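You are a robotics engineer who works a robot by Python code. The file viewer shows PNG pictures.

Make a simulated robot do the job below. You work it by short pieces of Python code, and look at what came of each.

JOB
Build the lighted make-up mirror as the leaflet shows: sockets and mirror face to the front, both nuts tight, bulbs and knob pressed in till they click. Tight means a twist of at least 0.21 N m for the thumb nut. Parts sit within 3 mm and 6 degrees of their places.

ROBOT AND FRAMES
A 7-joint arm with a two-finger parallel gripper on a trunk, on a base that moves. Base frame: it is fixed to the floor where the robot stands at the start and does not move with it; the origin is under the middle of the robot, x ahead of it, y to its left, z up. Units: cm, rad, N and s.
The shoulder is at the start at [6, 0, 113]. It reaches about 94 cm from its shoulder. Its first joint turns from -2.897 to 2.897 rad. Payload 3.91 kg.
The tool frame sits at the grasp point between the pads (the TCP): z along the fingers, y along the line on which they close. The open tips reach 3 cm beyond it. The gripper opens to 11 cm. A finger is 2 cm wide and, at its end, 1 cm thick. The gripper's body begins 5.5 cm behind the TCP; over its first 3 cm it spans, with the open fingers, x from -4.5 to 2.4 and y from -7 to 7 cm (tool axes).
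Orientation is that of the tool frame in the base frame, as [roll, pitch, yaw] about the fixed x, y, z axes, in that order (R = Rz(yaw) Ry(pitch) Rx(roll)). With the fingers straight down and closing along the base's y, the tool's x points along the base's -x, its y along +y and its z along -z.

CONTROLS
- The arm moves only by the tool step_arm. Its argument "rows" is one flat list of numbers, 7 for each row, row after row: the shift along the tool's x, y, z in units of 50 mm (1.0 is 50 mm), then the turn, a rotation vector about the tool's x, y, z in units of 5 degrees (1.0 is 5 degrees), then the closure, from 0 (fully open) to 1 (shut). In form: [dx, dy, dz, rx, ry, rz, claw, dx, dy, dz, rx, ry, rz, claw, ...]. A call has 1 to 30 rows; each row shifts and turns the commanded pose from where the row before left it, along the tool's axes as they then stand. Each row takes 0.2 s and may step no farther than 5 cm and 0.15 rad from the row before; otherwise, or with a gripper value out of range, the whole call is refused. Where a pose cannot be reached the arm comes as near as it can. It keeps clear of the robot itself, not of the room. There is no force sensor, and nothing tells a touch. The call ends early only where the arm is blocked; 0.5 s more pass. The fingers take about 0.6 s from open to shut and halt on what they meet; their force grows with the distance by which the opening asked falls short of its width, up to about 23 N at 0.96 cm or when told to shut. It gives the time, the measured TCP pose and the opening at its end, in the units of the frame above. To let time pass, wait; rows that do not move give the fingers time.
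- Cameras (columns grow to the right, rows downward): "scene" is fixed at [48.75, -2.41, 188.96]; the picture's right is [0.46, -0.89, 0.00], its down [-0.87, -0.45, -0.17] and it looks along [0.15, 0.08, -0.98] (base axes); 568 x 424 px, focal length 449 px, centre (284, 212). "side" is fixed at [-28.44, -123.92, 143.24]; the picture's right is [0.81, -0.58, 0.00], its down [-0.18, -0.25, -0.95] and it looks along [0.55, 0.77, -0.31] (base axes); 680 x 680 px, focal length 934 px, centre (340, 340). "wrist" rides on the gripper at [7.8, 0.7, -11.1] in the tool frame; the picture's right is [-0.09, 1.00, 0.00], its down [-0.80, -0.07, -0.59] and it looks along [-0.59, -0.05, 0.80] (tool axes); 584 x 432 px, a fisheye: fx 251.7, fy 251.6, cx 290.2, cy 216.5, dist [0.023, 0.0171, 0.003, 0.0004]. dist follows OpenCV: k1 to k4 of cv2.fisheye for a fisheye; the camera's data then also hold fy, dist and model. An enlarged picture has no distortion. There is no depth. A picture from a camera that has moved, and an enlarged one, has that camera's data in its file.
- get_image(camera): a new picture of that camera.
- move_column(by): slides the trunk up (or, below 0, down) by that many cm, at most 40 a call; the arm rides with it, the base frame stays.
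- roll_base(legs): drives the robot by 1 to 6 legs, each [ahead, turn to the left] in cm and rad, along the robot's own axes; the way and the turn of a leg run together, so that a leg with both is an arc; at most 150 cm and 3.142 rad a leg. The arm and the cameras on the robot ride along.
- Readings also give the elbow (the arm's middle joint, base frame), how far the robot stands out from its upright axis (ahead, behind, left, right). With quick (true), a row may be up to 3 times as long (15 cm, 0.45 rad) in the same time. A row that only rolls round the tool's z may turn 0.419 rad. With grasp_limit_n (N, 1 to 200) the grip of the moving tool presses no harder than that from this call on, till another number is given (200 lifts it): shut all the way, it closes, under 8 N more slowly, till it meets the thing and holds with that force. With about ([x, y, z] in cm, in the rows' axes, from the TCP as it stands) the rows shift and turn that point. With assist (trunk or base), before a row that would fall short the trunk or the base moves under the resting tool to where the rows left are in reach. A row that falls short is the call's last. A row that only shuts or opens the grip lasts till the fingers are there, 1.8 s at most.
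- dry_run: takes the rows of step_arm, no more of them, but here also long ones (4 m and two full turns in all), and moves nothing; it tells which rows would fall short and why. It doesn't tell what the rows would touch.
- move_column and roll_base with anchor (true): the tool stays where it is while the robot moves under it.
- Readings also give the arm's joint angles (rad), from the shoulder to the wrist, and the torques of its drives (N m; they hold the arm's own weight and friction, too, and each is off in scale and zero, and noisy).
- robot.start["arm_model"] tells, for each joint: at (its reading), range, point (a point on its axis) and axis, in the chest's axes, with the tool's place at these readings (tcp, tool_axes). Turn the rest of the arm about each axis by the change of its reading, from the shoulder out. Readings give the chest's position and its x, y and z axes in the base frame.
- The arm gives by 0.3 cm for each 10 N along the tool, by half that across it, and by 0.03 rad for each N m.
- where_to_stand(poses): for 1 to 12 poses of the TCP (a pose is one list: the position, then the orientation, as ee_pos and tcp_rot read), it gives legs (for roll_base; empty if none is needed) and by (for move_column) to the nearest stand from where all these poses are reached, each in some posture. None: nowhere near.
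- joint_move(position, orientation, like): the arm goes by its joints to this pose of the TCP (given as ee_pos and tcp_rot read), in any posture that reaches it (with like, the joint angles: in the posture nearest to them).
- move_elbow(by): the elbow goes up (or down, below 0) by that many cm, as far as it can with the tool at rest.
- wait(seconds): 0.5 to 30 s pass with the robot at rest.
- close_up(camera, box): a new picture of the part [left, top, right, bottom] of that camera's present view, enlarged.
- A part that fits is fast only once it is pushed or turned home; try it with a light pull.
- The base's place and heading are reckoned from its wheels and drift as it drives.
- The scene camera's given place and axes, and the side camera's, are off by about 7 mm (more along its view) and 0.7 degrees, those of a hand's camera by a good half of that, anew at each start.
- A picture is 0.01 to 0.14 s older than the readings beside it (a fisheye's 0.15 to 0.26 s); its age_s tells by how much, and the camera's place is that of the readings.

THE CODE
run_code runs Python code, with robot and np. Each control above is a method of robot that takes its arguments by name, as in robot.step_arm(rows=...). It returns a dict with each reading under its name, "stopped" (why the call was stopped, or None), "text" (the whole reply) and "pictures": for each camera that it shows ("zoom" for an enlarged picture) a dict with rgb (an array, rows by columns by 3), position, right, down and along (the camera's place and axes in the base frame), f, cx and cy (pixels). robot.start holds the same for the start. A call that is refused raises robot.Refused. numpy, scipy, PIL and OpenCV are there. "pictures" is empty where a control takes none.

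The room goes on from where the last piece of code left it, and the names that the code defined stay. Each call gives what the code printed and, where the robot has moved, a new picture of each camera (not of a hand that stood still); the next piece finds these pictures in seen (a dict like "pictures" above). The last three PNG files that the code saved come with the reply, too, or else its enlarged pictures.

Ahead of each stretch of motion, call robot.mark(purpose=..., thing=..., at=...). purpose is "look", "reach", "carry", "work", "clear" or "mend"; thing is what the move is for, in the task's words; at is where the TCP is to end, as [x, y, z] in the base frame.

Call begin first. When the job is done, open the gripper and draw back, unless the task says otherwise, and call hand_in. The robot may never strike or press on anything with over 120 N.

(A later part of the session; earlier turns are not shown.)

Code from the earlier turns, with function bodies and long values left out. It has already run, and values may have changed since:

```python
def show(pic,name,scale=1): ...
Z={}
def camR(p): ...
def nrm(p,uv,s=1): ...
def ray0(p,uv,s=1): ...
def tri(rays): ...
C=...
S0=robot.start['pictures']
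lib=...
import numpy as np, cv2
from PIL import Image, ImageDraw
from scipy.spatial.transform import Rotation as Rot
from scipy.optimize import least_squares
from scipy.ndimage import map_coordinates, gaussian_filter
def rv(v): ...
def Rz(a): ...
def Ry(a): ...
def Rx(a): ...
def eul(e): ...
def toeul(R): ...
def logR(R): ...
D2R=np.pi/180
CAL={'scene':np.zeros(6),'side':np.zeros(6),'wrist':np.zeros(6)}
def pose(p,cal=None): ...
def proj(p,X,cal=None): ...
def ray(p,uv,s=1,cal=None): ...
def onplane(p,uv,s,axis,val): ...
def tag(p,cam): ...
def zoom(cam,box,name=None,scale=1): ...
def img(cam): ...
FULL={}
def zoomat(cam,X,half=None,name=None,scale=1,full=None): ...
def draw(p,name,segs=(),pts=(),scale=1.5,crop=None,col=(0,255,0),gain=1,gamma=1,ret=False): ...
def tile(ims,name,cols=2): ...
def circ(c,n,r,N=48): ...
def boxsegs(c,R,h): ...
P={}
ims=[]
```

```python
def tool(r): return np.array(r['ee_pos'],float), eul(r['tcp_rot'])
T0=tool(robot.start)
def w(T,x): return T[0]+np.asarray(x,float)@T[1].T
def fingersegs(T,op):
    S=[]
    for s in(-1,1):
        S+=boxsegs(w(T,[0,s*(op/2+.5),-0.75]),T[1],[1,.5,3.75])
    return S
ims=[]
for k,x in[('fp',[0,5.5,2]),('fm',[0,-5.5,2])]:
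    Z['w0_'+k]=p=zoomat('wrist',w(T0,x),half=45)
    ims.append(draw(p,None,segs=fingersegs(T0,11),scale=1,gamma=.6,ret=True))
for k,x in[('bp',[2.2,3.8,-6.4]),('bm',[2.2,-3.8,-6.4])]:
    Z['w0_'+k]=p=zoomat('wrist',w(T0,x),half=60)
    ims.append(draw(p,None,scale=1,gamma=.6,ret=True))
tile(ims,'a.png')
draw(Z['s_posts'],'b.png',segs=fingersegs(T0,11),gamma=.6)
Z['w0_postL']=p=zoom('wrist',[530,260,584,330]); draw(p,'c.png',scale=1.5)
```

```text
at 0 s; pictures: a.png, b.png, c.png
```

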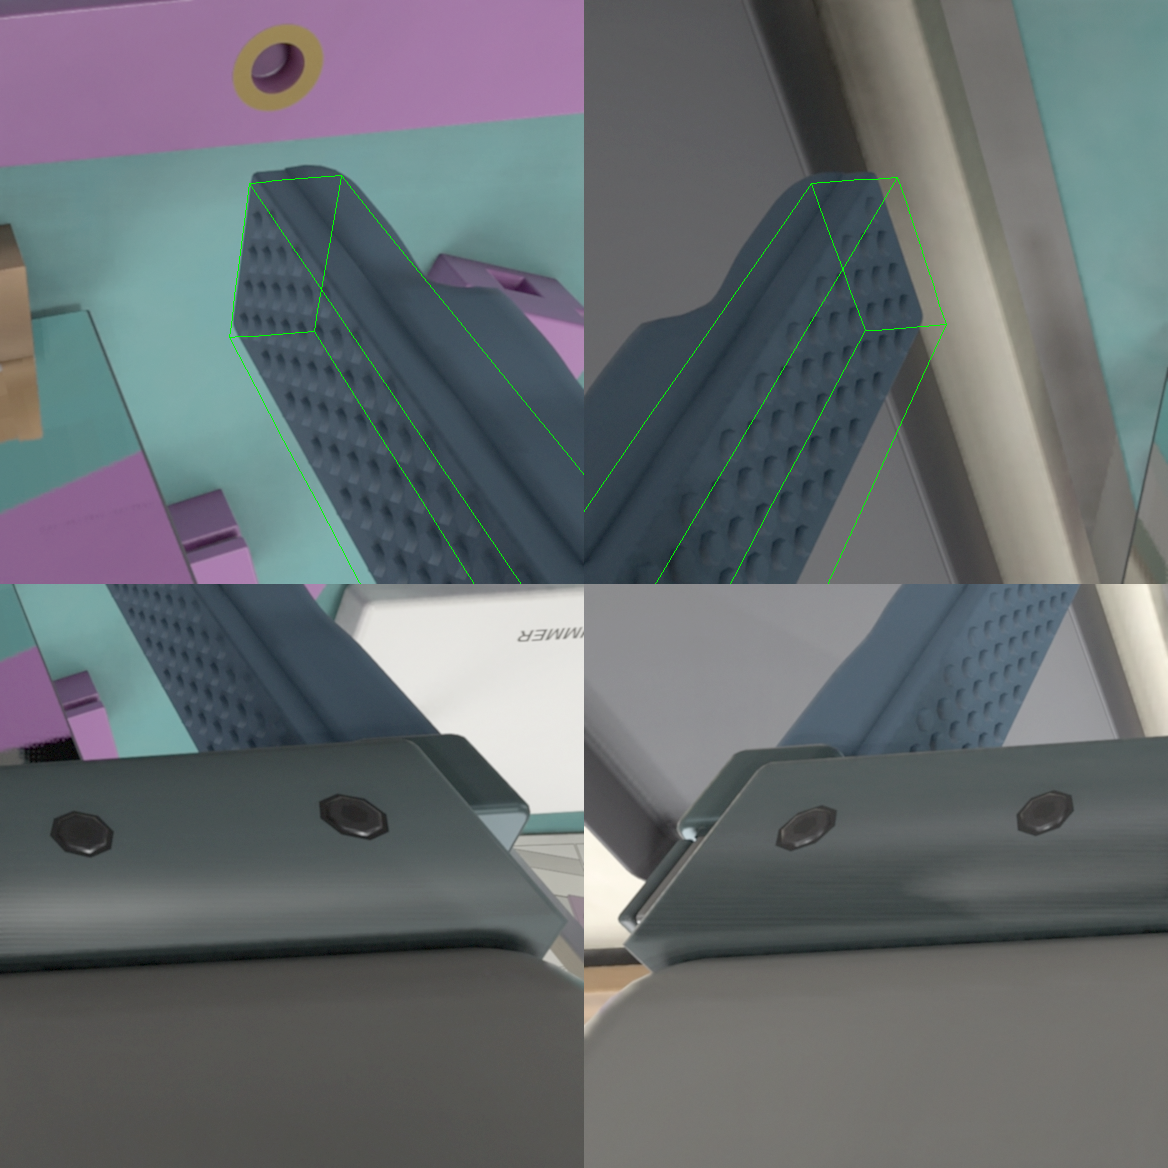

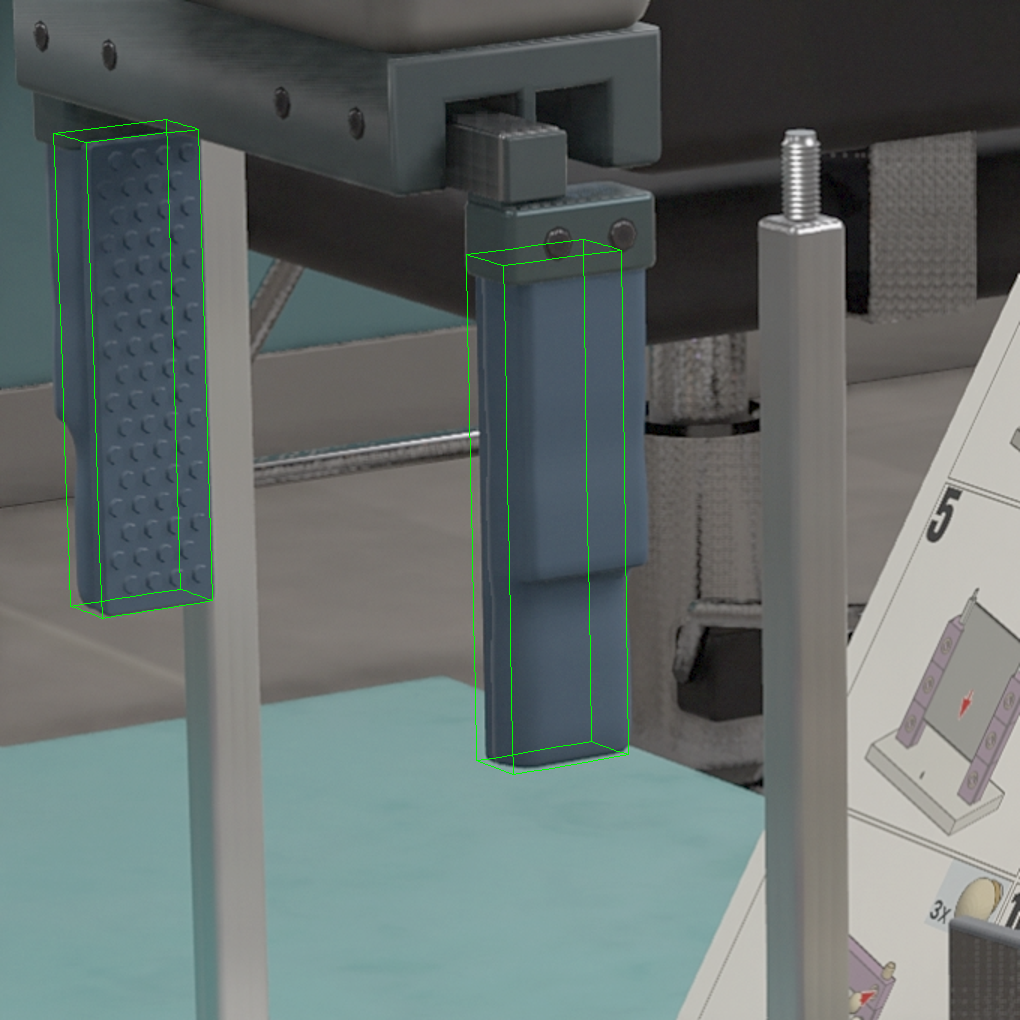

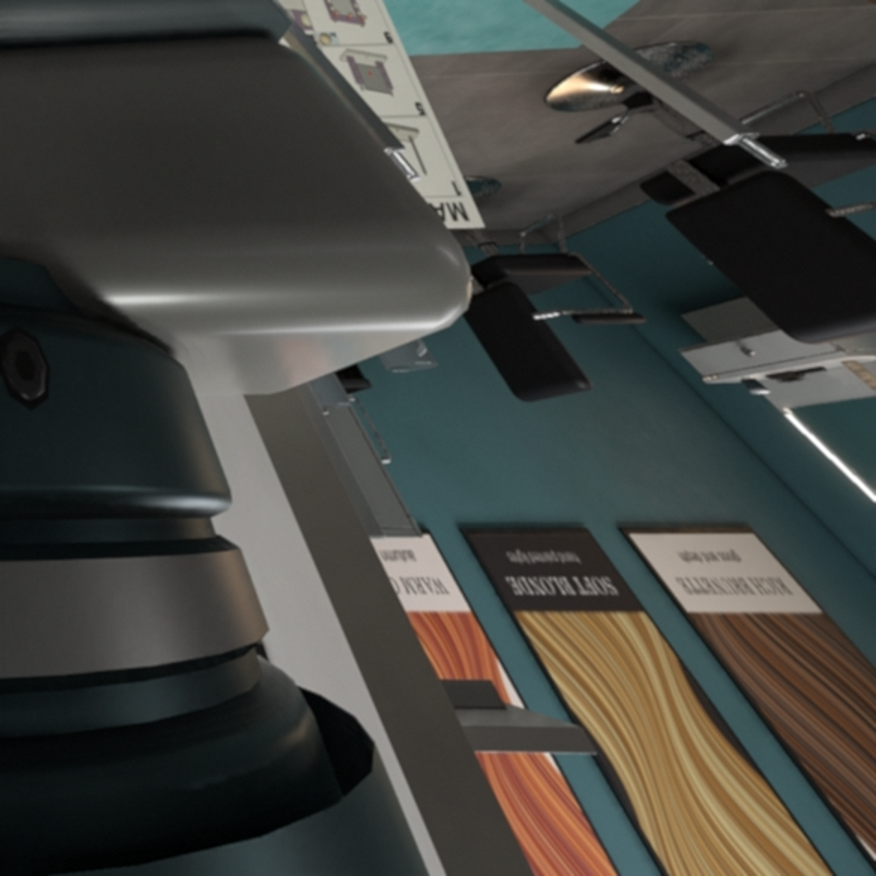

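```python
lib2=r'''
def chan(p,kind):
    a=np.asarray(p['rgb']).astype(float)+8
    if kind=='gold': return (a[...,0]+a[...,1])/2-a[...,2]
    if kind=='gray': return a.mean(-1)
    if kind=='purple': return (a[...,0]+a[...,2])/2-a[...,1]
def edge1(I,uv,n,rng,sign=0,sig=0.8):
    t=np.arange(-rng,rng+.01,.25); xy=uv[None]+t[:,None]*n[None]; tt=np.array([-n[1],n[0]])
    H,W=I.shape[:2]
    if xy.min()<2 or xy[:,0].max()>W-2 or xy[:,1].max()>H-2: return None
    chs=[I] if I.ndim==2 else [I[...,k] for k in range(I.shape[2])]
    gs=[]
    for c in chs:
        v=sum(map_coordinates(c,[xy[:,1]+o*tt[1]-.5,xy[:,0]+o*tt[0]-.5],order=1) for o in(-1.5,-.5,.5,1.5))/4
        gs.append(gaussian_filter(v,sig*4,order=1,mode='nearest')*4)
    g=np.sqrt(sum(x**2 for x in gs)) if (sign==0 or len(gs)>1) else gs[0]*sign
    i=int(np.argmax(g))
    if i==0 or i==len(t)-1: return None
    den=g[i-1]-2*g[i]+g[i+1]; dt=0 if den==0 else .5*(g[i-1]-g[i+1])/den
    return uv+n*(t[i]+dt*.25), g[i]
def fitcircle(p,c0,n,r0,kind='gold',sign=-1,rng=(8,3),uv0=None,sphere=False,fixr=False,thr=2,arc=None):
    I=chan(p,kind) if kind!='rgb' else np.asarray(p['rgb']).astype(float)
    o,R=pose(p); c=np.array(c0,float); r=r0
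    if sphere: n=(c-o)/np.linalg.norm(c-o)
    n=np.asarray(n,float)
    if uv0 is not None:
        _,d=ray(p,uv0); c=o+d*((c-o)@n)/(d@n)
    for g in rng:
        if sphere:
            n=(c-o)/np.linalg.norm(c-o)
        uv=proj(p,circ(c,n,r,72)); pts=[]
        for i in range(72):
            t=uv[(i+1)%72]-uv[i-1 if i else 71]; nn=np.array([t[1],-t[0]]);nn/=np.linalg.norm(nn)
            if nn@(uv[i]-uv[:72].mean(0))<0: nn=-nn
            if arc is not None and not arc(nn): continue
            e=edge1(I,uv[i],nn,g,sign)
            if e and e[1]>thr: pts.append(e[0])
        if len(pts)<10: return None
        D=np.array([ray(p,q)[1] for q in pts]); X=o+D*(((c-o)@n)/(D@n))[:,None]
        B=np.linalg.svd(n[None])[2][1:]; Y=(X-c)@B.T
        s=least_squares(lambda v:np.linalg.norm(Y-v[:2],axis=1)-(r if fixr else v[2]),[0,0,r],loss='cauchy',f_scale=.012)
        c=c+s.x[:2]@B; r=r if fixr else s.x[2]; res=np.median(abs(s.fun))
    return dict(uv=proj(p,c),c=c,r=r,res=res,n=len(pts))
'''
open('lib2.py','w').write(lib2); exec(lib2)
OBS=[]  # (pic, uv, name, sigma_px, T)
def ob(p,uv,name,sig=1.0,T=None,s=1): OBS.append((Z[p] if isinstance(p,str) else p,np.array(uv,float)/s,name,sig,T))
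P['b4']=np.array([67.5,-3.5,84.75])
rings=[(k,C[k][0][0],np.array(C[k][0][1])/2) for k in['b1','b2','b3','b5','b6','barL','barM','barR']]+[('b4','t_blocksM',np.array([884,316.5])/2)]
rings+=[(k,C[k][1][0],np.array(C[k][1][1])/1.5) for k in['b1','b2','b3','b5','b6','barL','barM','barR']]
rings+=[('barR','w0_barR',(335,309)),('barM','w0_barM',(884-584,322)),('barL','w0_barL',(272,914-584)),('b2','w0_b2',(843-584,905-584)),('b1','w0_b1',(236,328))]
for k,pn,uv in rings:
    kind='gold' if not(k=='barL' and pn[0]=='t') else 'gray'
    f=fitcircle(Z[pn],P[k],[0,0,1],1.4,kind=kind,uv0=np.array(uv,float),rng=(4,2))
    print(k,pn,f['uv']-uv,round(f['r'],3),round(f['res'],4),f['n']); ob(pn,f['uv'],k,.4)
for k in C:
    if k.startswith('bulb'):
        for (pn,uv),s in zip(C[k],(2,1.5)):
            f=fitcircle(Z[pn],P[k],None,1.9,kind='rgb',sign=0,uv0=np.array(uv)/s,sphere=True,rng=(3,2)); print(k,pn,f['uv']-np.array(uv)/s,round(f['r'],3),round(f['res'],4),f['n']); ob(pn,f['uv'],k,.5)
    elif not k.startswith('b'):
        for (pn,uv),s in zip(C[k],(2,1.5)): ob(pn,uv,k,1.2,s=s)
ob('w0_barR',(143,317),'knob',1.2); ob('w0_pin',(838-584,296),'pin',1.5)
ob('t_base',(113,67),'postL',1,s=2); ob('w0_postL',(780,163),'postL',2,s=1.5); ob('w0_postL',(411,175),'postR',2,s=1.5)
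ob('t_base',(362,358),'footL',3,s=2); ob('s_base',(390,377),'footL',1.5,s=1.5)
ob('t_base',(833,594),'footR',3,s=2); ob('s_base',(797,574),'footR',1.5,s=1.5)
for nm,uv in zip(['B1','B2','B3','B4'],[(41,37),(109,54),(282,102),(356,123)]): ob('s_posts',uv,nm,1,T0,1.5)
ob('w0_bp',(354,818-584),'B1',1.5,T0);ob('w0_bp',(82,835-584),'B2',1.5,T0);ob('w0_bm',(1045-584,814-584),'B3',1.5,T0);ob('w0_bm',(806-584,829-584),'B4',1.5,T0)
ob('w0_fp',(252,172),'F++',2,T0);ob('w0_fp',(232,327),'F-+',2,T0);ob('w0_fm',(875-584,172),'F+-',2,T0);ob('w0_fm',(924-584,317),'F--',2,T0)
ob('s_posts',(106,615),'F++',1.5,T0,1.5);ob('s_posts',(214,599),'F-+',1.5,T0,1.5);ob('s_posts',(486,757),'F+-',1.5,T0,1.5)
```

```text
b1 t_blocksL [-0.147  0.21 ] 1.384 0.0023 72
b2 t_blocksL [-0.059  0.007] 1.391 0.0019 72
b3 t_blocksM [0.105 0.098] 1.396 0.0015 72
b5 t_blocksR [0.102 0.218] 1.401 0.0027 72
b6 t_blocksR [0.032 0.268] 1.402 0.003 72
barL t_bar [0.154 0.137] 1.402 0.0049 72
barM t_bar [-0.164  0.239] 1.401 0.0077 72
barR t_bar [0.137 0.106] 1.396 0.0012 72
b4 t_blocksM [0.026 0.002] 1.397 0.002 72
b1 s_blocksL [0.428 0.001] 1.37 0.0044 72
b2 s_blocksL [ 0.184 -0.109] 1.372 0.005 72
b3 s_blocksM [-0.079  0.113] 1.377 0.0038 72
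b5 s_blocksR [-0.338  0.275] 1.381 0.0043 72
b6 s_blocksR [-0.141  0.098] 1.382 0.0047 72
barL s_blocksL [0.273 0.039] 1.373 0.004 72
barM s_blocksM [0.144 0.289] 1.376 0.0032 72
barR s_blocksM [ 0.034 -0.094] 1.377 0.0036 72
barR w0_barR [0.175 1.643] 1.365 0.0014 72
barM w0_barM [0.735 1.499] 1.364 0.0013 72
barL w0_barL [0.141 0.633] 1.359 0.0015 72
b2 w0_b2 [-0.263  0.736] 1.36 0.0022 72
b1 w0_b1 [-0.523  1.66 ] 1.33 0.0022 72
bulb00 t_bulbs [-0.031  0.187] 1.893 0.0035 72
bulb00 s_bulbs [-0.287 -0.353] 1.869 0.0115 72
bulb01 t_bulbs [-0.308  0.291] 1.894 0.003 72
bulb01 s_bulbs [-0.204 -0.316] 1.872 0.0066 72
bulb02 t_bulbs [-0.144  0.302] 1.894 0.0028 72
bulb02 s_bulbs [-0.078 -0.314] 1.875 0.0047 72
bulb10 t_bulbs [-0.188  0.238] 1.894 0.0046 72
bulb10 s_bulbs [-0.294  0.268] 1.874 0.0081 68
bulb11 t_bulbs [-0.335  0.004] 1.894 0.0033 72
bulb11 s_bulbs [-0.081 -0.432] 1.873 0.0072 66
bulb12 t_bulbs [-0.12   0.168] 1.895 0.0039 72
bulb12 s_bulbs [-0.173 -0.432] 1.875 0.005 72
bulb20 t_bulbs [-0.061  0.366] 1.895 0.0052 72
bulb20 s_bulbs [-0.142 -0.413] 1.877 0.0052 66
bulb21 t_bulbs [-0.141  0.109] 1.895 0.004 72
bulb21 s_bulbs [-0.038 -0.515] 1.874 0.0067 67
bulb22 t_bulbs [-0.064  0.209] 1.895 0.0042 72
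bulb22 s_bulbs [-0.067 -0.845] 1.88 0.005 72
at 0 s; pictures: none, as the robot has not moved
```

```python
P.update(postL=np.array([68.4,43.7,112.]),footL=np.array([68.4,43.7,83.1]),footR=np.array([68.4,18.9,83.1]))
TP=dict(xb=2.25,y1=4.8,y2=2.6,zb=-6.4,fx=1.0,fz=3.0,fy=0.0)
def toolpt(nm,tp,T):
    if nm[0]=='B': return np.array([tp['xb'],{'1':tp['y1'],'2':tp['y2'],'3':-tp['y2'],'4':-tp['y1']}[nm[1]],tp['zb']])
    op=T[2] if len(T)>2 else 10.99
    return np.array([tp['fx']*(1 if nm[1]=='+' else -1),(op/2+tp['fy'])*(1 if nm[2]=='+' else -1),tp['fz']])
def BA(verbose=True,extra=None):
    global P
    names=sorted({o[2] for o in OBS if o[4] is None}); tk=list(TP); cams=['scene','side','wrist']
    # each distinct wrist/tool pose gets a small pose error
    def key(o):
        if o[4] is not None: return tuple(np.round(o[4][0],2))
        if o[0]['cam']=='wrist': return tuple(np.round(o[0]['T'][0],2))
    keys=sorted({key(o) for o in OBS}-{None})
    x0=np.concatenate([CAL[c] for c in cams]+[[TP[k] for k in tk]]+[P[n] for n in names]+[np.zeros(6*len(keys))])
    n0=18+len(tk); n1=n0+3*len(names)
    def un(x): return {c:x[6*i:6*i+6] for i,c in enumerate(cams)},dict(zip(tk,x[18:n0])),{n:x[n0+3*i:n0+3*i+3] for i,n in enumerate(names)},{k:x[n1+6*i:n1+6*i+6] for i,k in enumerate(keys)}
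    OK=[key(o) for o in OBS]
    def res(x,parts=False):
        cal,tp,Q,E=un(x); r=[]; RE={k:rv(e[3:]) for k,e in E.items()}
        PO={}
        for (p,uv,nm,sg,T),k in zip(OBS,OK):
            if T is not None:
                X=w(T,toolpt(nm,tp,T))
                if p['cam']!='wrist': X=T[0]+E[k][:3]+RE[k]@(X-T[0])
            else:
                X=Q[nm]
                if p['cam']=='wrist': X=p['T'][0]+RE[k].T@(X-p['T'][0]-E[k][:3])
            r.append((proj(p,X,cal)-uv)/sg)
        if parts: return r
        r=list(np.concatenate(r))
        for c in cams:
            s=.6 if c=='wrist' else 1
            r+=list(cal[c]/np.array([.5,.5,.8,.009,.009,.009])/s)
        for e in E.values(): r+=list(e/np.array([.04,.04,.04,.001,.001,.001]))
        r+=[(tp['fx']-.98)/.04,(tp['fz']-3)/.04,tp['fy']/.03]
        g=[n for n in['b1','b2','b3','b4','b5','b6','barL','barM','barR'] if n in Q]; z=np.array([Q[n][2] for n in g]); r+=list((z-z.mean())/.01)
        z=np.array([Q[n][2] for n in Q if n.startswith('bulb')]); r+=list((z-z.mean())/.02)
        for s in'LR': r+=list((Q['post'+s][:2]-Q['foot'+s][:2])/.02)
        r+=[(Q['postL'][2]-Q['postR'][2])/.01,(Q['footL'][2]-Q['footR'][2])/.01,(np.linalg.norm(Q['postL']-Q['postR'])-np.linalg.norm(Q['barL']-Q['barR']))/.01]
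        if extra: r+=list(extra(Q))
        return np.array(r)
    s=least_squares(res,x0,loss='soft_l1',f_scale=2,x_scale='jac')
    cal,tp,Q,E=un(s.x); CAL.update(cal); TP.update(tp); P.update(Q)
    sd=np.sqrt(np.diag(np.linalg.inv(s.jac.T@s.jac))); _,_,SQ,_=un(sd)
    if verbose:
        print('cost',s.cost,len(s.fun)); print(CAL); print({k:round(v,3) for k,v in TP.items()})
        for n in names: print(n,P[n],SQ[n])
        for k in keys: print('E',k,E[k][:3],E[k][3:]*1000)
        for o,r in zip(OBS,res(s.x,True)):
            if np.abs(r).max()>2.5: print('out',o[2],o[0]['cam'],r)
for k,v in Z.items():
    if k[0]=='w': v['T']=T0
BA()
```

```text
cost 11.990715965883188 208
{'scene': array([ 0.074, -0.357,  1.612, -0.004,  0.012, -0.017]), 'side': array([-0.031, -0.034,  0.339,  0.001,  0.001, -0.001]), 'wrist': array([ 0.081,  0.126,  0.338, -0.004, -0.002, -0.003])}
{'xb': np.float64(2.296), 'y1': np.float64(4.561), 'y2': np.float64(2.501), 'zb': np.float64(-6.34), 'fx': np.float64(0.966), 'fz': np.float64(2.997), 'fy': np.float64(0.034)}
b1 [49.452 37.388 84.106] [0.123 0.254 0.148]
b2 [52.009 22.443 84.107] [0.114 0.187 0.147]
b3 [58.255  8.718 84.106] [0.126 0.131 0.147]
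b4 [67.76  -2.114 84.106] [0.16  0.098 0.147]
b5 [ 70.753 -15.025  84.107] [0.17  0.078 0.147]
b6 [ 66.972 -25.679  84.106] [0.153 0.085 0.147]
barL [44.696 11.664 84.106] [0.082 0.139 0.147]
barM [44.822 -0.749 84.106] [0.072 0.088 0.147]
barR [ 44.942 -13.167  84.106] [0.066 0.052 0.147]
bulb00 [85.732 -2.717 84.352] [0.239 0.115 0.151]
bulb01 [85.916 -8.871 84.354] [0.238 0.103 0.151]
bulb02 [ 86.099 -15.025  84.352] [0.238 0.099 0.151]
bulb10 [91.89  -2.534 84.352] [0.267 0.122 0.152]
bulb11 [92.071 -8.687 84.354] [0.266 0.111 0.151]
bulb12 [ 92.255 -14.839  84.353] [0.266 0.107 0.151]
bulb20 [98.043 -2.348 84.353] [0.295 0.13  0.152]
bulb21 [98.226 -8.502 84.355] [0.294 0.12  0.152]
bulb22 [ 98.41  -14.656  84.352] [0.294 0.116 0.152]
footL [69.007 44.525 83.156] [0.202 0.289 0.165]
footR [68.795 19.693 83.155] [0.18  0.187 0.165]
knob [ 45.56  -19.044  81.833] [0.075 0.06  0.161]
mirL [ 54.988  -5.523 102.858] [0.112 0.093 0.099]
mirR [ 57.306 -26.115 102.943] [0.118 0.087 0.093]
nut1 [ 89.629 -25.54   82.234] [0.261 0.124 0.17 ]
nut2 [ 95.69  -22.639  82.234] [0.288 0.128 0.172]
pin [61.812 32.191 84.071] [0.173 0.253 0.163]
postL [ 69.007  44.524 111.791] [0.202 0.288 0.08 ]
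postR [ 68.794  19.694 111.791] [0.179 0.186 0.08 ]
E (np.float64(35.94), np.float64(-16.34), np.float64(115.3)) [-0.003 -0.002  0.002] [-0.072  0.171  0.153]
at 0 s; pictures: none, as the robot has not moved
```

```python
zt=P['b1'][2]
tops={'b1':('t_blocksL',[(283,124),(446,250),(236,507),(70,379)]),
'b2':('t_blocksL',[(794,338),(1011,349),(984,675),(763,662)]),
'b3':('t_blocksM',[(304,288),(460,439),(229,673),(72,519)]),
'b4':('t_blocksM',[(1060,233),(1033,447),(707,403),(737,188)]),
'b5':('t_blocksR',[(573,225),(482,418),(181,267),(276,75)]),
'b6':('t_blocksR',[(716,414),(916,512),(783,813),(579,714)])}
YAW={}
for k,(pn,cs) in tops.items():
    X=np.array([onplane(Z[pn],c,2,2,zt) for c in cs]); d=(X[0]+X[1]-X[2]-X[3])/2; e=(X[0]+X[3]-X[2]-X[1])/2
    YAW[k]=np.arctan2(d[1],d[0]); print(k,X.mean(0)-P[k],np.linalg.norm(d).round(3),np.linalg.norm(e).round(3),np.degrees(YAW[k]).round(2),np.degrees(np.arctan2(e[1],e[0])).round(2)-90)
X=np.array([onplane(Z['t_bar'],c,2,2,zt) for c in [(125,151),(961,568),(896,712),(56,290)]]); print(X,np.linalg.norm(X[0]-X[1]),np.linalg.norm(X[1]-X[2]),X.mean(0)-P['barM'])
def onface(p,uv,s,c,n):
    o,d=ray(p,uv,s); return o+d*((c-o)@n)/(d@n)
def endface(k,pn,pts,sgn=-1,L=7.2):
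    R=Rz(YAW[k]); c=P[k]+R[:,0]*sgn*L/2
    for nm,uv in pts.items(): print(k,nm,(onface(Z[pn],uv,1.5,c,R[:,0])-P[k])@R)
endface('b6','s_blocksR',dict(tl=(405,532),tr=(600,626),g1=(600,657),g2=(573,650),g3=(572,690),g4=(598,704),bl=(399,739),h1=(464,660),h2=(527,690),h3=(524,770),h4=(463,742),lg1=(404,567),lg2=(426,578),lg3=(426,612),lg4=(402,606)))
endface('b2','s_blocksL',dict(tl=(500,425),tr=(690,466),h1=(566,520),h2=(628,533),g1=(692,496),g2=(666,491),g3=(668,526),g4=(693,532)))
endface('b5','s_blocksR',dict(tl=(443,385),tr=(645,328),h1=(510,457),h2=(576,439),g1=(443,418),g2=(468,411),g3=(467,452),g4=(443,458)),sgn=1)
R=Rz(np.arctan2(*(P['barL']-P['barR'])[[1,0]])-np.pi/2); print('bar yaw',np.degrees(toeul(R)[2]))
for uv in[(328,799),(379,828),(380,914),(329,884),(433,766),(436,977)]: print((onface(Z['s_blocksM'],uv,1.5,P['barR']-R[:,0]*2.4,R[:,0])-P['barR'])@R)
print('base yaw',np.degrees(np.arctan2(*(P['postL']-P['postR'])[[1,0]]))-90)
for uv in[(374,163),(1008,472),(819,832),(170,503)]: print(onplane(Z['t_base'],uv,2,2,83.1))
for uv in[(759,226),(777,232),(845,226),(800,218),(781,140),(820,140)]: print(onface(Z['s_posts'],uv,1.5,P['postR'],np.array([.56,.83,0])))
```

```text
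b1 [ 0.026 -0.046  0.   ] 7.409 4.901 -10.71 -10.200000000000003
b2 [ 0.029 -0.011 -0.001] 7.38 4.961 23.42 23.379999999999995
b3 [ 0.001 -0.044  0.001] 7.356 4.943 -17.94 -17.64
b4 [-0.016 -0.008  0.   ] 7.361 4.946 -71.44 -71.76
b5 [-0.002  0.014 -0.   ] 7.375 4.88 -90.87 -90.71
b6 [0.002 0.002 0.   ] 7.363 4.832 -0.07 0.06999999999999318
[[ 47.116  14.105  84.106]
 [ 47.402 -15.558  84.106]
 [ 42.549 -15.618  84.106]
 [ 42.218  14.008  84.106]] 29.664215244576656 4.85266885064388 [-0.001 -0.017  0.001]
b6 tl [-3.6    2.55  -0.093]
b6 tr [-3.6   -2.411 -0.056]
b6 g1 [-3.6   -2.445 -0.617]
b6 g2 [-3.6   -1.78  -0.734]
b6 g3 [-3.6   -1.798 -1.472]
b6 g4 [-3.6   -2.448 -1.489]
b6 bl [-3.6    2.509 -4.025]
b6 h1 [-3.6    0.922 -1.922]
b6 h2 [-3.6   -0.688 -1.888]
b6 h3 [-3.6   -0.696 -3.392]
b6 h4 [-3.6    0.866 -3.458]
b6 lg1 [-3.6    2.543 -0.753]
b6 lg2 [-3.6    1.969 -0.754]
b6 lg3 [-3.6    1.936 -1.386]
b6 lg4 [-3.6    2.557 -1.499]
b2 tl [-3.6    2.515 -0.106]
b2 tr [-3.6   -2.381 -0.084]
b2 h1 [-3.6    0.89  -1.886]
b2 h2 [-3.6   -0.714 -1.862]
b2 g1 [-3.6   -2.403 -0.73 ]
b2 g2 [-3.6   -1.74  -0.748]
b2 g3 [-3.6   -1.756 -1.508]
b2 g4 [-3.6   -2.393 -1.515]
b5 tl [ 3.6   -2.391 -0.068]
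b5 tr [ 3.6    2.511 -0.098]
b5 h1 [ 3.6   -0.693 -1.897]
b5 h2 [ 3.6    0.916 -1.93 ]
b5 g1 [ 3.6   -2.361 -0.723]
b5 g2 [ 3.6   -1.762 -0.729]
b5 g3 [ 3.6   -1.748 -1.541]
b5 g4 [ 3.6   -2.324 -1.519]
bar yaw 0.5695298432398378
[-2.4    0.818 -1.892]
[-2.4   -0.75  -1.844]
[-2.4   -0.74  -3.451]
[-2.4    0.833 -3.494]
[-2.4   -2.418 -0.079]
[-2.4   -2.424 -3.969]
base yaw -0.49042579852211077
[77.738 48.701 83.1  ]
[77.488 15.237 83.1  ]
[58.897 15.272 83.1  ]
[59.135 48.943 83.1  ]
[ 68.068  20.183 109.873]
[ 68.377  19.975 109.745]
[ 69.546  19.187 109.862]
[ 68.774  19.707 110.036]
[ 68.46   19.919 111.665]
[ 69.128  19.469 111.66 ]
at 0 s; pictures: none, as the robot has not moved
```

```python
lib3=r'''
def boxedges(c,R,h,o,skip=()):
    # visible edges of a box seen from o; returns list of (a,b,tag)
    ol=(o-c)@R; S=[]
    for i in range(3):
        j,k=(i+1)%3,(i+2)%3
        for a in(-1,1):
            for b in(-1,1):
                va=a*ol[j]>h[j]; vb=b*ol[k]>h[k]
                if va or vb:
                    p=np.zeros(3);p[j]=a*h[j];p[k]=b*h[k];q=p.copy();p[i]=-h[i];q[i]=h[i]
                    t=[0,0,0];t[j]=a;t[k]=b
                    S.append((c+R@p,c+R@q,tuple(t),bool(va and vb)))
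    return S
def edgefit(model,x0,pics,rngs=(6,3,2),prior=None,N=14,thr=1.5,fs=.6,verbose=True,marg=.08):
    # model(x,p)-> list of (a,b) segments
    x=np.array(x0,float); IM=[np.asarray(p['rgb']).astype(float) for p in pics]
    IM=[40*np.log(I+20) for I in IM]
    for g in rngs:
        M=[]
        for ip,p in enumerate(pics):
            for js,s in enumerate(model(x,p)):
                a,b=np.asarray(s[0]),np.asarray(s[1])
                for t in np.linspace(marg,1-marg,N):
                    X=a+t*(b-a); uv=proj(p,X); d=proj(p,X+1e-3*(b-a))-uv
                    if np.linalg.norm(d)<1e-6: continue
                    d/=np.linalg.norm(d); n=np.array([d[1],-d[0]])
                    e=edge1(IM[ip],uv,n,g)
                    if e and e[1]>thr: M.append((ip,js,t,e[0],n))
        IP=np.array([m[0] for m in M]);JS=np.array([m[1] for m in M]);TT=np.array([m[2] for m in M]);UV=np.array([m[3] for m in M]);NN=np.array([m[4] for m in M])
        def res(x):
            r=np.zeros(len(M))
            for ip,p in enumerate(pics):
                k=IP==ip
                if not k.any(): continue
                S=np.array([[s[0],s[1]] for s in model(x,p)]); X=S[JS[k],0]+TT[k,None]*(S[JS[k],1]-S[JS[k],0])
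                r[k]=((proj(p,X)-UV[k])*NN[k]).sum(1)
            return np.concatenate([r,prior(x)]) if prior else r
        s=least_squares(res,x,loss='cauchy',f_scale=fs,x_scale='jac'); x=s.x
    if verbose: print('  n',len(M),'med',np.median(abs(s.fun[:len(M)])).round(2),'inl',(abs(s.fun[:len(M)])<1).mean().round(2))
    return x
'''
open('lib3.py','w').write(lib3); exec(lib3)
zt=P['b1'][2]
def blkmodel(x,p):
    R=Rz(x[2]); L,W,H=x[3:6]; c=np.array([x[0],x[1],zt-H/2]); o=pose(p)[0]
    return [e for e in boxedges(c,R,[L/2,W/2,H/2],o) if not e[3]]
sp={'b1':['t_blocksL','s_blocksL'],'b2':['t_blocksL','s_blocksL'],'b3':['t_blocksM','s_blocksM'],'b4':['t_blocksM'],'b5':['t_blocksR','s_blocksR'],'b6':['t_blocksR','s_blocksR']}
for k in sp:
    x=edgefit(blkmodel,[*P[k][:2],YAW[k],7.3,4.85,4],[Z[n] for n in sp[k]],prior=lambda x:[(x[5]-4)*3]); print(k,x[:2]-P[k][:2],np.degrees(x[2]).round(2),x[3:]); YAW[k]=x[2]
x=edgefit(blkmodel,[*P['barM'][:2],.01,4.85,29.66,4],[Z[n] for n in ['t_bar','s_blocksM','s_blocksL','w0_barR','w0_barL']]); print('bar',x[:2]-P['barM'][:2],np.degrees(x[2]),x[3:]); YAW['bar']=x[2]
# mirror
def mirmodel(x,p):
    R=Rz(x[3])@Ry(x[4]); top=x[:3]; t,W,H=x[5:8]; c=top-R[:,2]*H/2
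    return [e for e in boxedges(c,R,[t/2,W/2,H/2],pose(p)[0]) if not e[3] or p['cam']=='scene']
m=(P['mirL']+P['mirR'])/2
Z['s_mirbot']=zoom('side',[370,375,483,488])
xm=edgefit(mirmodel,[*m,np.radians(6.4),0,.4,20.9,21.8],[Z['t_mirror'],Z['s_mirror'],Z['s_mirbot']],rngs=(5,3,2)); print('mirror',xm,np.degrees(xm[3:5]))
draw(Z['s_mirror'],'a.png',segs=[e[:2] for e in mirmodel(xm,Z['s_mirror'])]); draw(Z['t_mirror'],'b.png',segs=[e[:2] for e in mirmodel(xm,Z['t_mirror'])],scale=2)
print(onface(Z['s_blocksR'],(240,843),1.5,xm[:3]+Rz(xm[3])@[0,-10.4,0],Rz(xm[3])[:,1]))
print('holder',[onplane(Z['t_mirror'],uv,2,2,83.6) for uv in[(221,124),(797,334),(705,626),(121,411)]],tri([ray(Z['t_mirror'],(705,626),2),ray(Z['s_mirror'],(552,840),1.5)]))
print('tray',tri([ray(Z['t_bulbs'],(630,792),2),ray(Z['s_bulbs'],(458,642),1.5)]),tri([ray(Z['t_bulbs'],(616,805),2),ray(Z['s_bulbs'],(455,704),1.5)]))
print('leaflet', tri([ray(FULL['scene'],(357,53)),ray(FULL['side'],(474,232))]), onplane(FULL['scene'],(171,81),1,2,80.2), onplane(FULL['scene'],(311,156),1,2,80.2))
print('table',[onplane(FULL['scene'],uv,1,2,80.15) for uv in[(381,383),(488,141),(0,185)]])
```

```text
n 164 med 0.23 inl 0.99
b1 [-0.006 -0.007] -10.85 [7.383 4.886 3.963]
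  n 150 med 0.25 inl 0.93
b2 [-0.006 -0.029] 23.19 [7.391 4.882 3.919]
  n 166 med 0.39 inl 0.78
b3 [0.026 0.017] -18.23 [7.378 4.814 3.998]
  n 84 med 0.13 inl 0.99
b4 [ 0.019 -0.026] -71.83 [7.328 4.888 4.23 ]
  n 127 med 0.22 inl 0.96
b5 [-0.015  0.01 ] -90.98 [7.382 4.909 3.943]
  n 135 med 0.31 inl 0.82
b6 [-0.004  0.002] 0.16 [7.376 4.879 3.973]
  n 242 med 0.39 inl 0.96
bar [-0.024 -0.038] 0.6504486707093087 [ 4.851 29.714  3.959]
  n 221 med 0.21 inl 0.92
mirror [ 56.146 -15.803 102.924   0.111   0.      0.433  20.804  21.971] [6.388 0.005]
[ 57.138 -26.157  80.996]
holder [array([59.191, -7.475, 83.6  ]), array([ 60.98 , -23.203,  83.6  ]), array([ 53.169, -24.121,  83.6  ]), array([51.335, -8.36 , 83.6  ])] (array([ 53.177, -24.131,  83.576]), [0.00879201227163482, 0.008792012271643751])
tray (array([ 83.434, -17.86 ,  82.105]), [0.030323004733202357, 0.030323004733201316]) (array([ 83.468, -17.906,  80.183]), [0.008326226061655013, 0.008326226061687703])
leaflet (array([ 96.357,   6.766, 106.444]), [0.016927893401883658, 0.016927893401885902]) [83.497 49.183 80.2  ] [81.462  8.161 80.2  ]
table [array([ 40.473, -29.488,  80.15 ]), array([104.454, -29.471,  80.15 ]), array([40.561, 73.887, 80.15 ])]
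at 0 s; pictures: a.png, b.png
```

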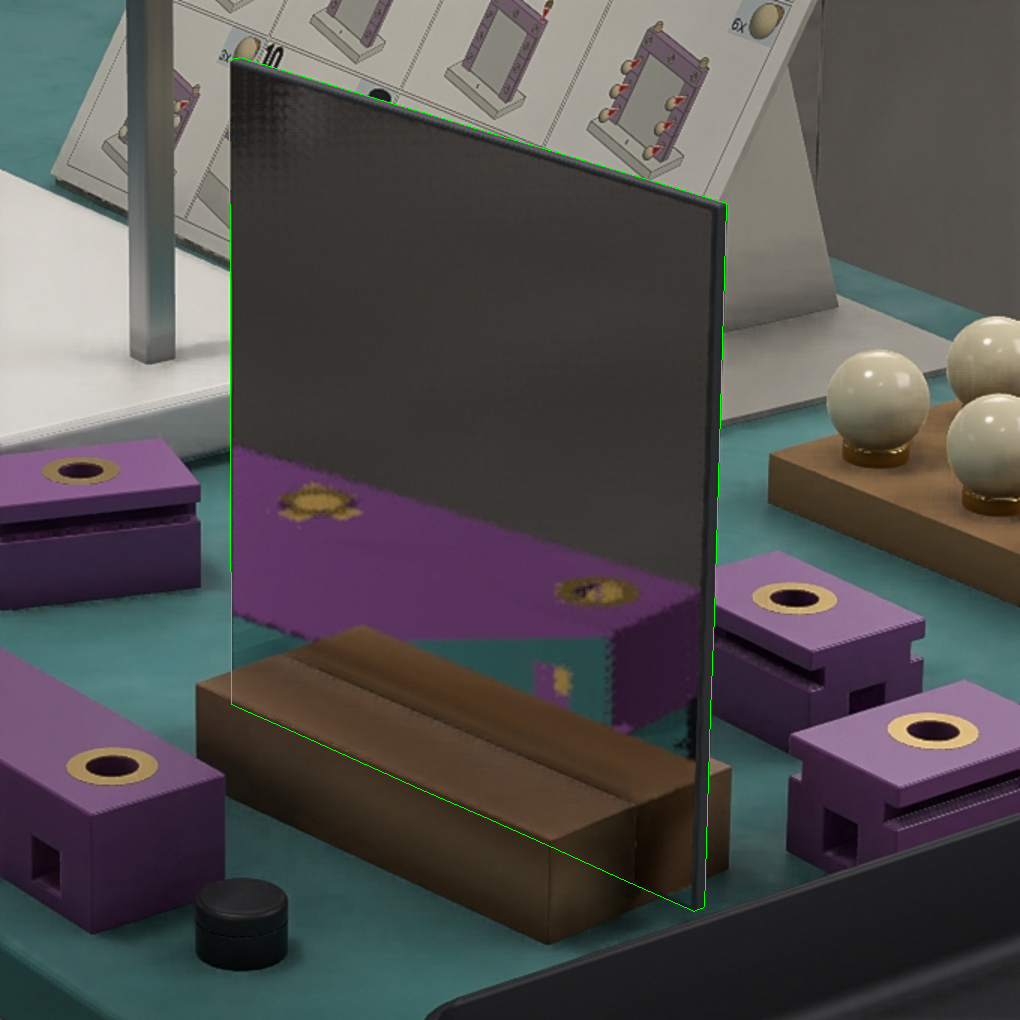

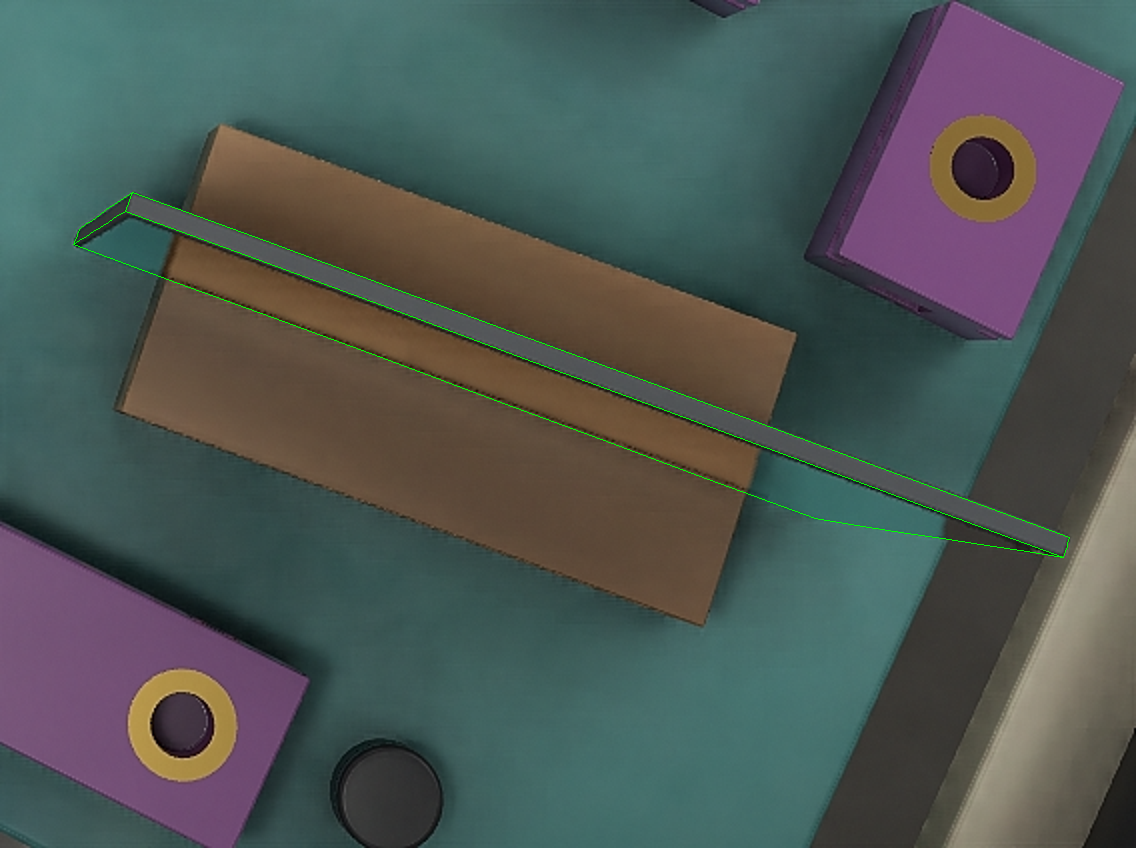

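```python
lib4=r'''
AM=robot.start['arm_model']; Q0=np.array(AM['at']); QR=np.array(AM['range']); AP=np.array(AM['point']); AA=np.array(AM['axis']); AA/=np.linalg.norm(AA,axis=1)[:,None]
TC0=np.array(AM['tcp']); TR0=np.array(AM['tool_axes']).T
def fk(q,chest,full=False):
    R=np.eye(3); t=np.array(chest,float); pts=[];axs=[]
    for i in range(7):
        pts.append(R@AP[i]+t); axs.append(R@AA[i])
        Ri=rv(AA[i]*(q[i]-Q0[i])); t=t+R@(AP[i]-Ri@AP[i]); R=R@Ri
    if full: return R@TC0+t,R@TR0,np.array(pts),np.array(axs)
    return R@TC0+t,R@TR0
def ikstep(q,p,R,chest,it=30,null=0.0):
    q=q.copy()
    for _ in range(it):
        pp,RR,pts,axs=fk(q,chest,True); e=np.concatenate([(p-pp)/30,logR(R@RR.T)])
        J=np.concatenate([np.cross(axs,pp-pts)/30,axs],1).T
        dq=J.T@np.linalg.solve(J@J.T+1e-4*np.eye(6),e)
        q=np.clip(q+dq*min(1,.3/max(abs(dq).max(),1e-9)),QR[:,0],QR[:,1])
        if np.linalg.norm(e)<1e-4: break
    return q,np.linalg.norm(e)
def slerp(R0,R1,t): return R0@rv(t*logR(R0.T@R1))
def rows_between(poses,p0,R0):
    # poses: list of (p,R,claw) -> flat rows
    out=[]
    for p,R,c in poses:
        out+=list(R0.T@(np.asarray(p)-p0)/5)+list(logR(R0.T@R)/(5*D2R))+[float(c)]; p0,R0=np.asarray(p,float),R
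    return [float(x) for x in out]
def Rtool(z,x):
    z=np.asarray(z,float);z=z/np.linalg.norm(z); x=np.asarray(x,float); x=x-z*(x@z); x/=np.linalg.norm(x); return np.array([x,np.cross(z,x),z]).T
def Rins(al,yaw=0,camup=False):
    z=np.array([np.cos(al),0,-np.sin(al)]); return Rz(yaw)@Rtool(z,[0,0,1] if camup else [-np.sin(al),0,-np.cos(al)])
def Rpick(al,azu,camup=False):
    # azu: azimuth of the part's end that will be up; the hand leans that way
    u=np.array([np.cos(azu),np.sin(azu),0]); z=-u*np.sin(al)+np.array([0,0,-np.cos(al)])
    return Rtool(z,u if camup else -u)
'''
open('lib4.py','w').write(lib4); exec(lib4)
chest=np.array(robot.start['chest position']); q=np.array(robot.start['joint angles']); print(fk(q,chest))
al=30*D2R
Rp=Rpick(al,YAW['b2']); Ri=Rins(al)
ps=[(np.array([52,22.4,100]),slerp(T0[1],Rp,1),0),(np.array([52,22.4,84]),Rp,0),(np.array([52,22.4,100]),Rp,0),(np.array([60,20,118]),slerp(Rp,Ri,.7),0),(np.array([66.5,19.7,118]),Ri,0),(np.array([66.5,19.7,88]),Ri,0)]
r=robot.dry_run(rows=rows_between(ps,*T0)); print(r)
```

```text
(array([ 35.868, -16.33 , 115.335]), array([[-1.   ,  0.   , -0.002],
       [ 0.   ,  1.   ,  0.001],
       [ 0.002,  0.001, -1.   ]]))
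{'stopped': None, 'text': 'every row is in reach', 'every row is in reach': '', 'pictures': {}}
at 0 s; pictures: scene, wrist, side
```

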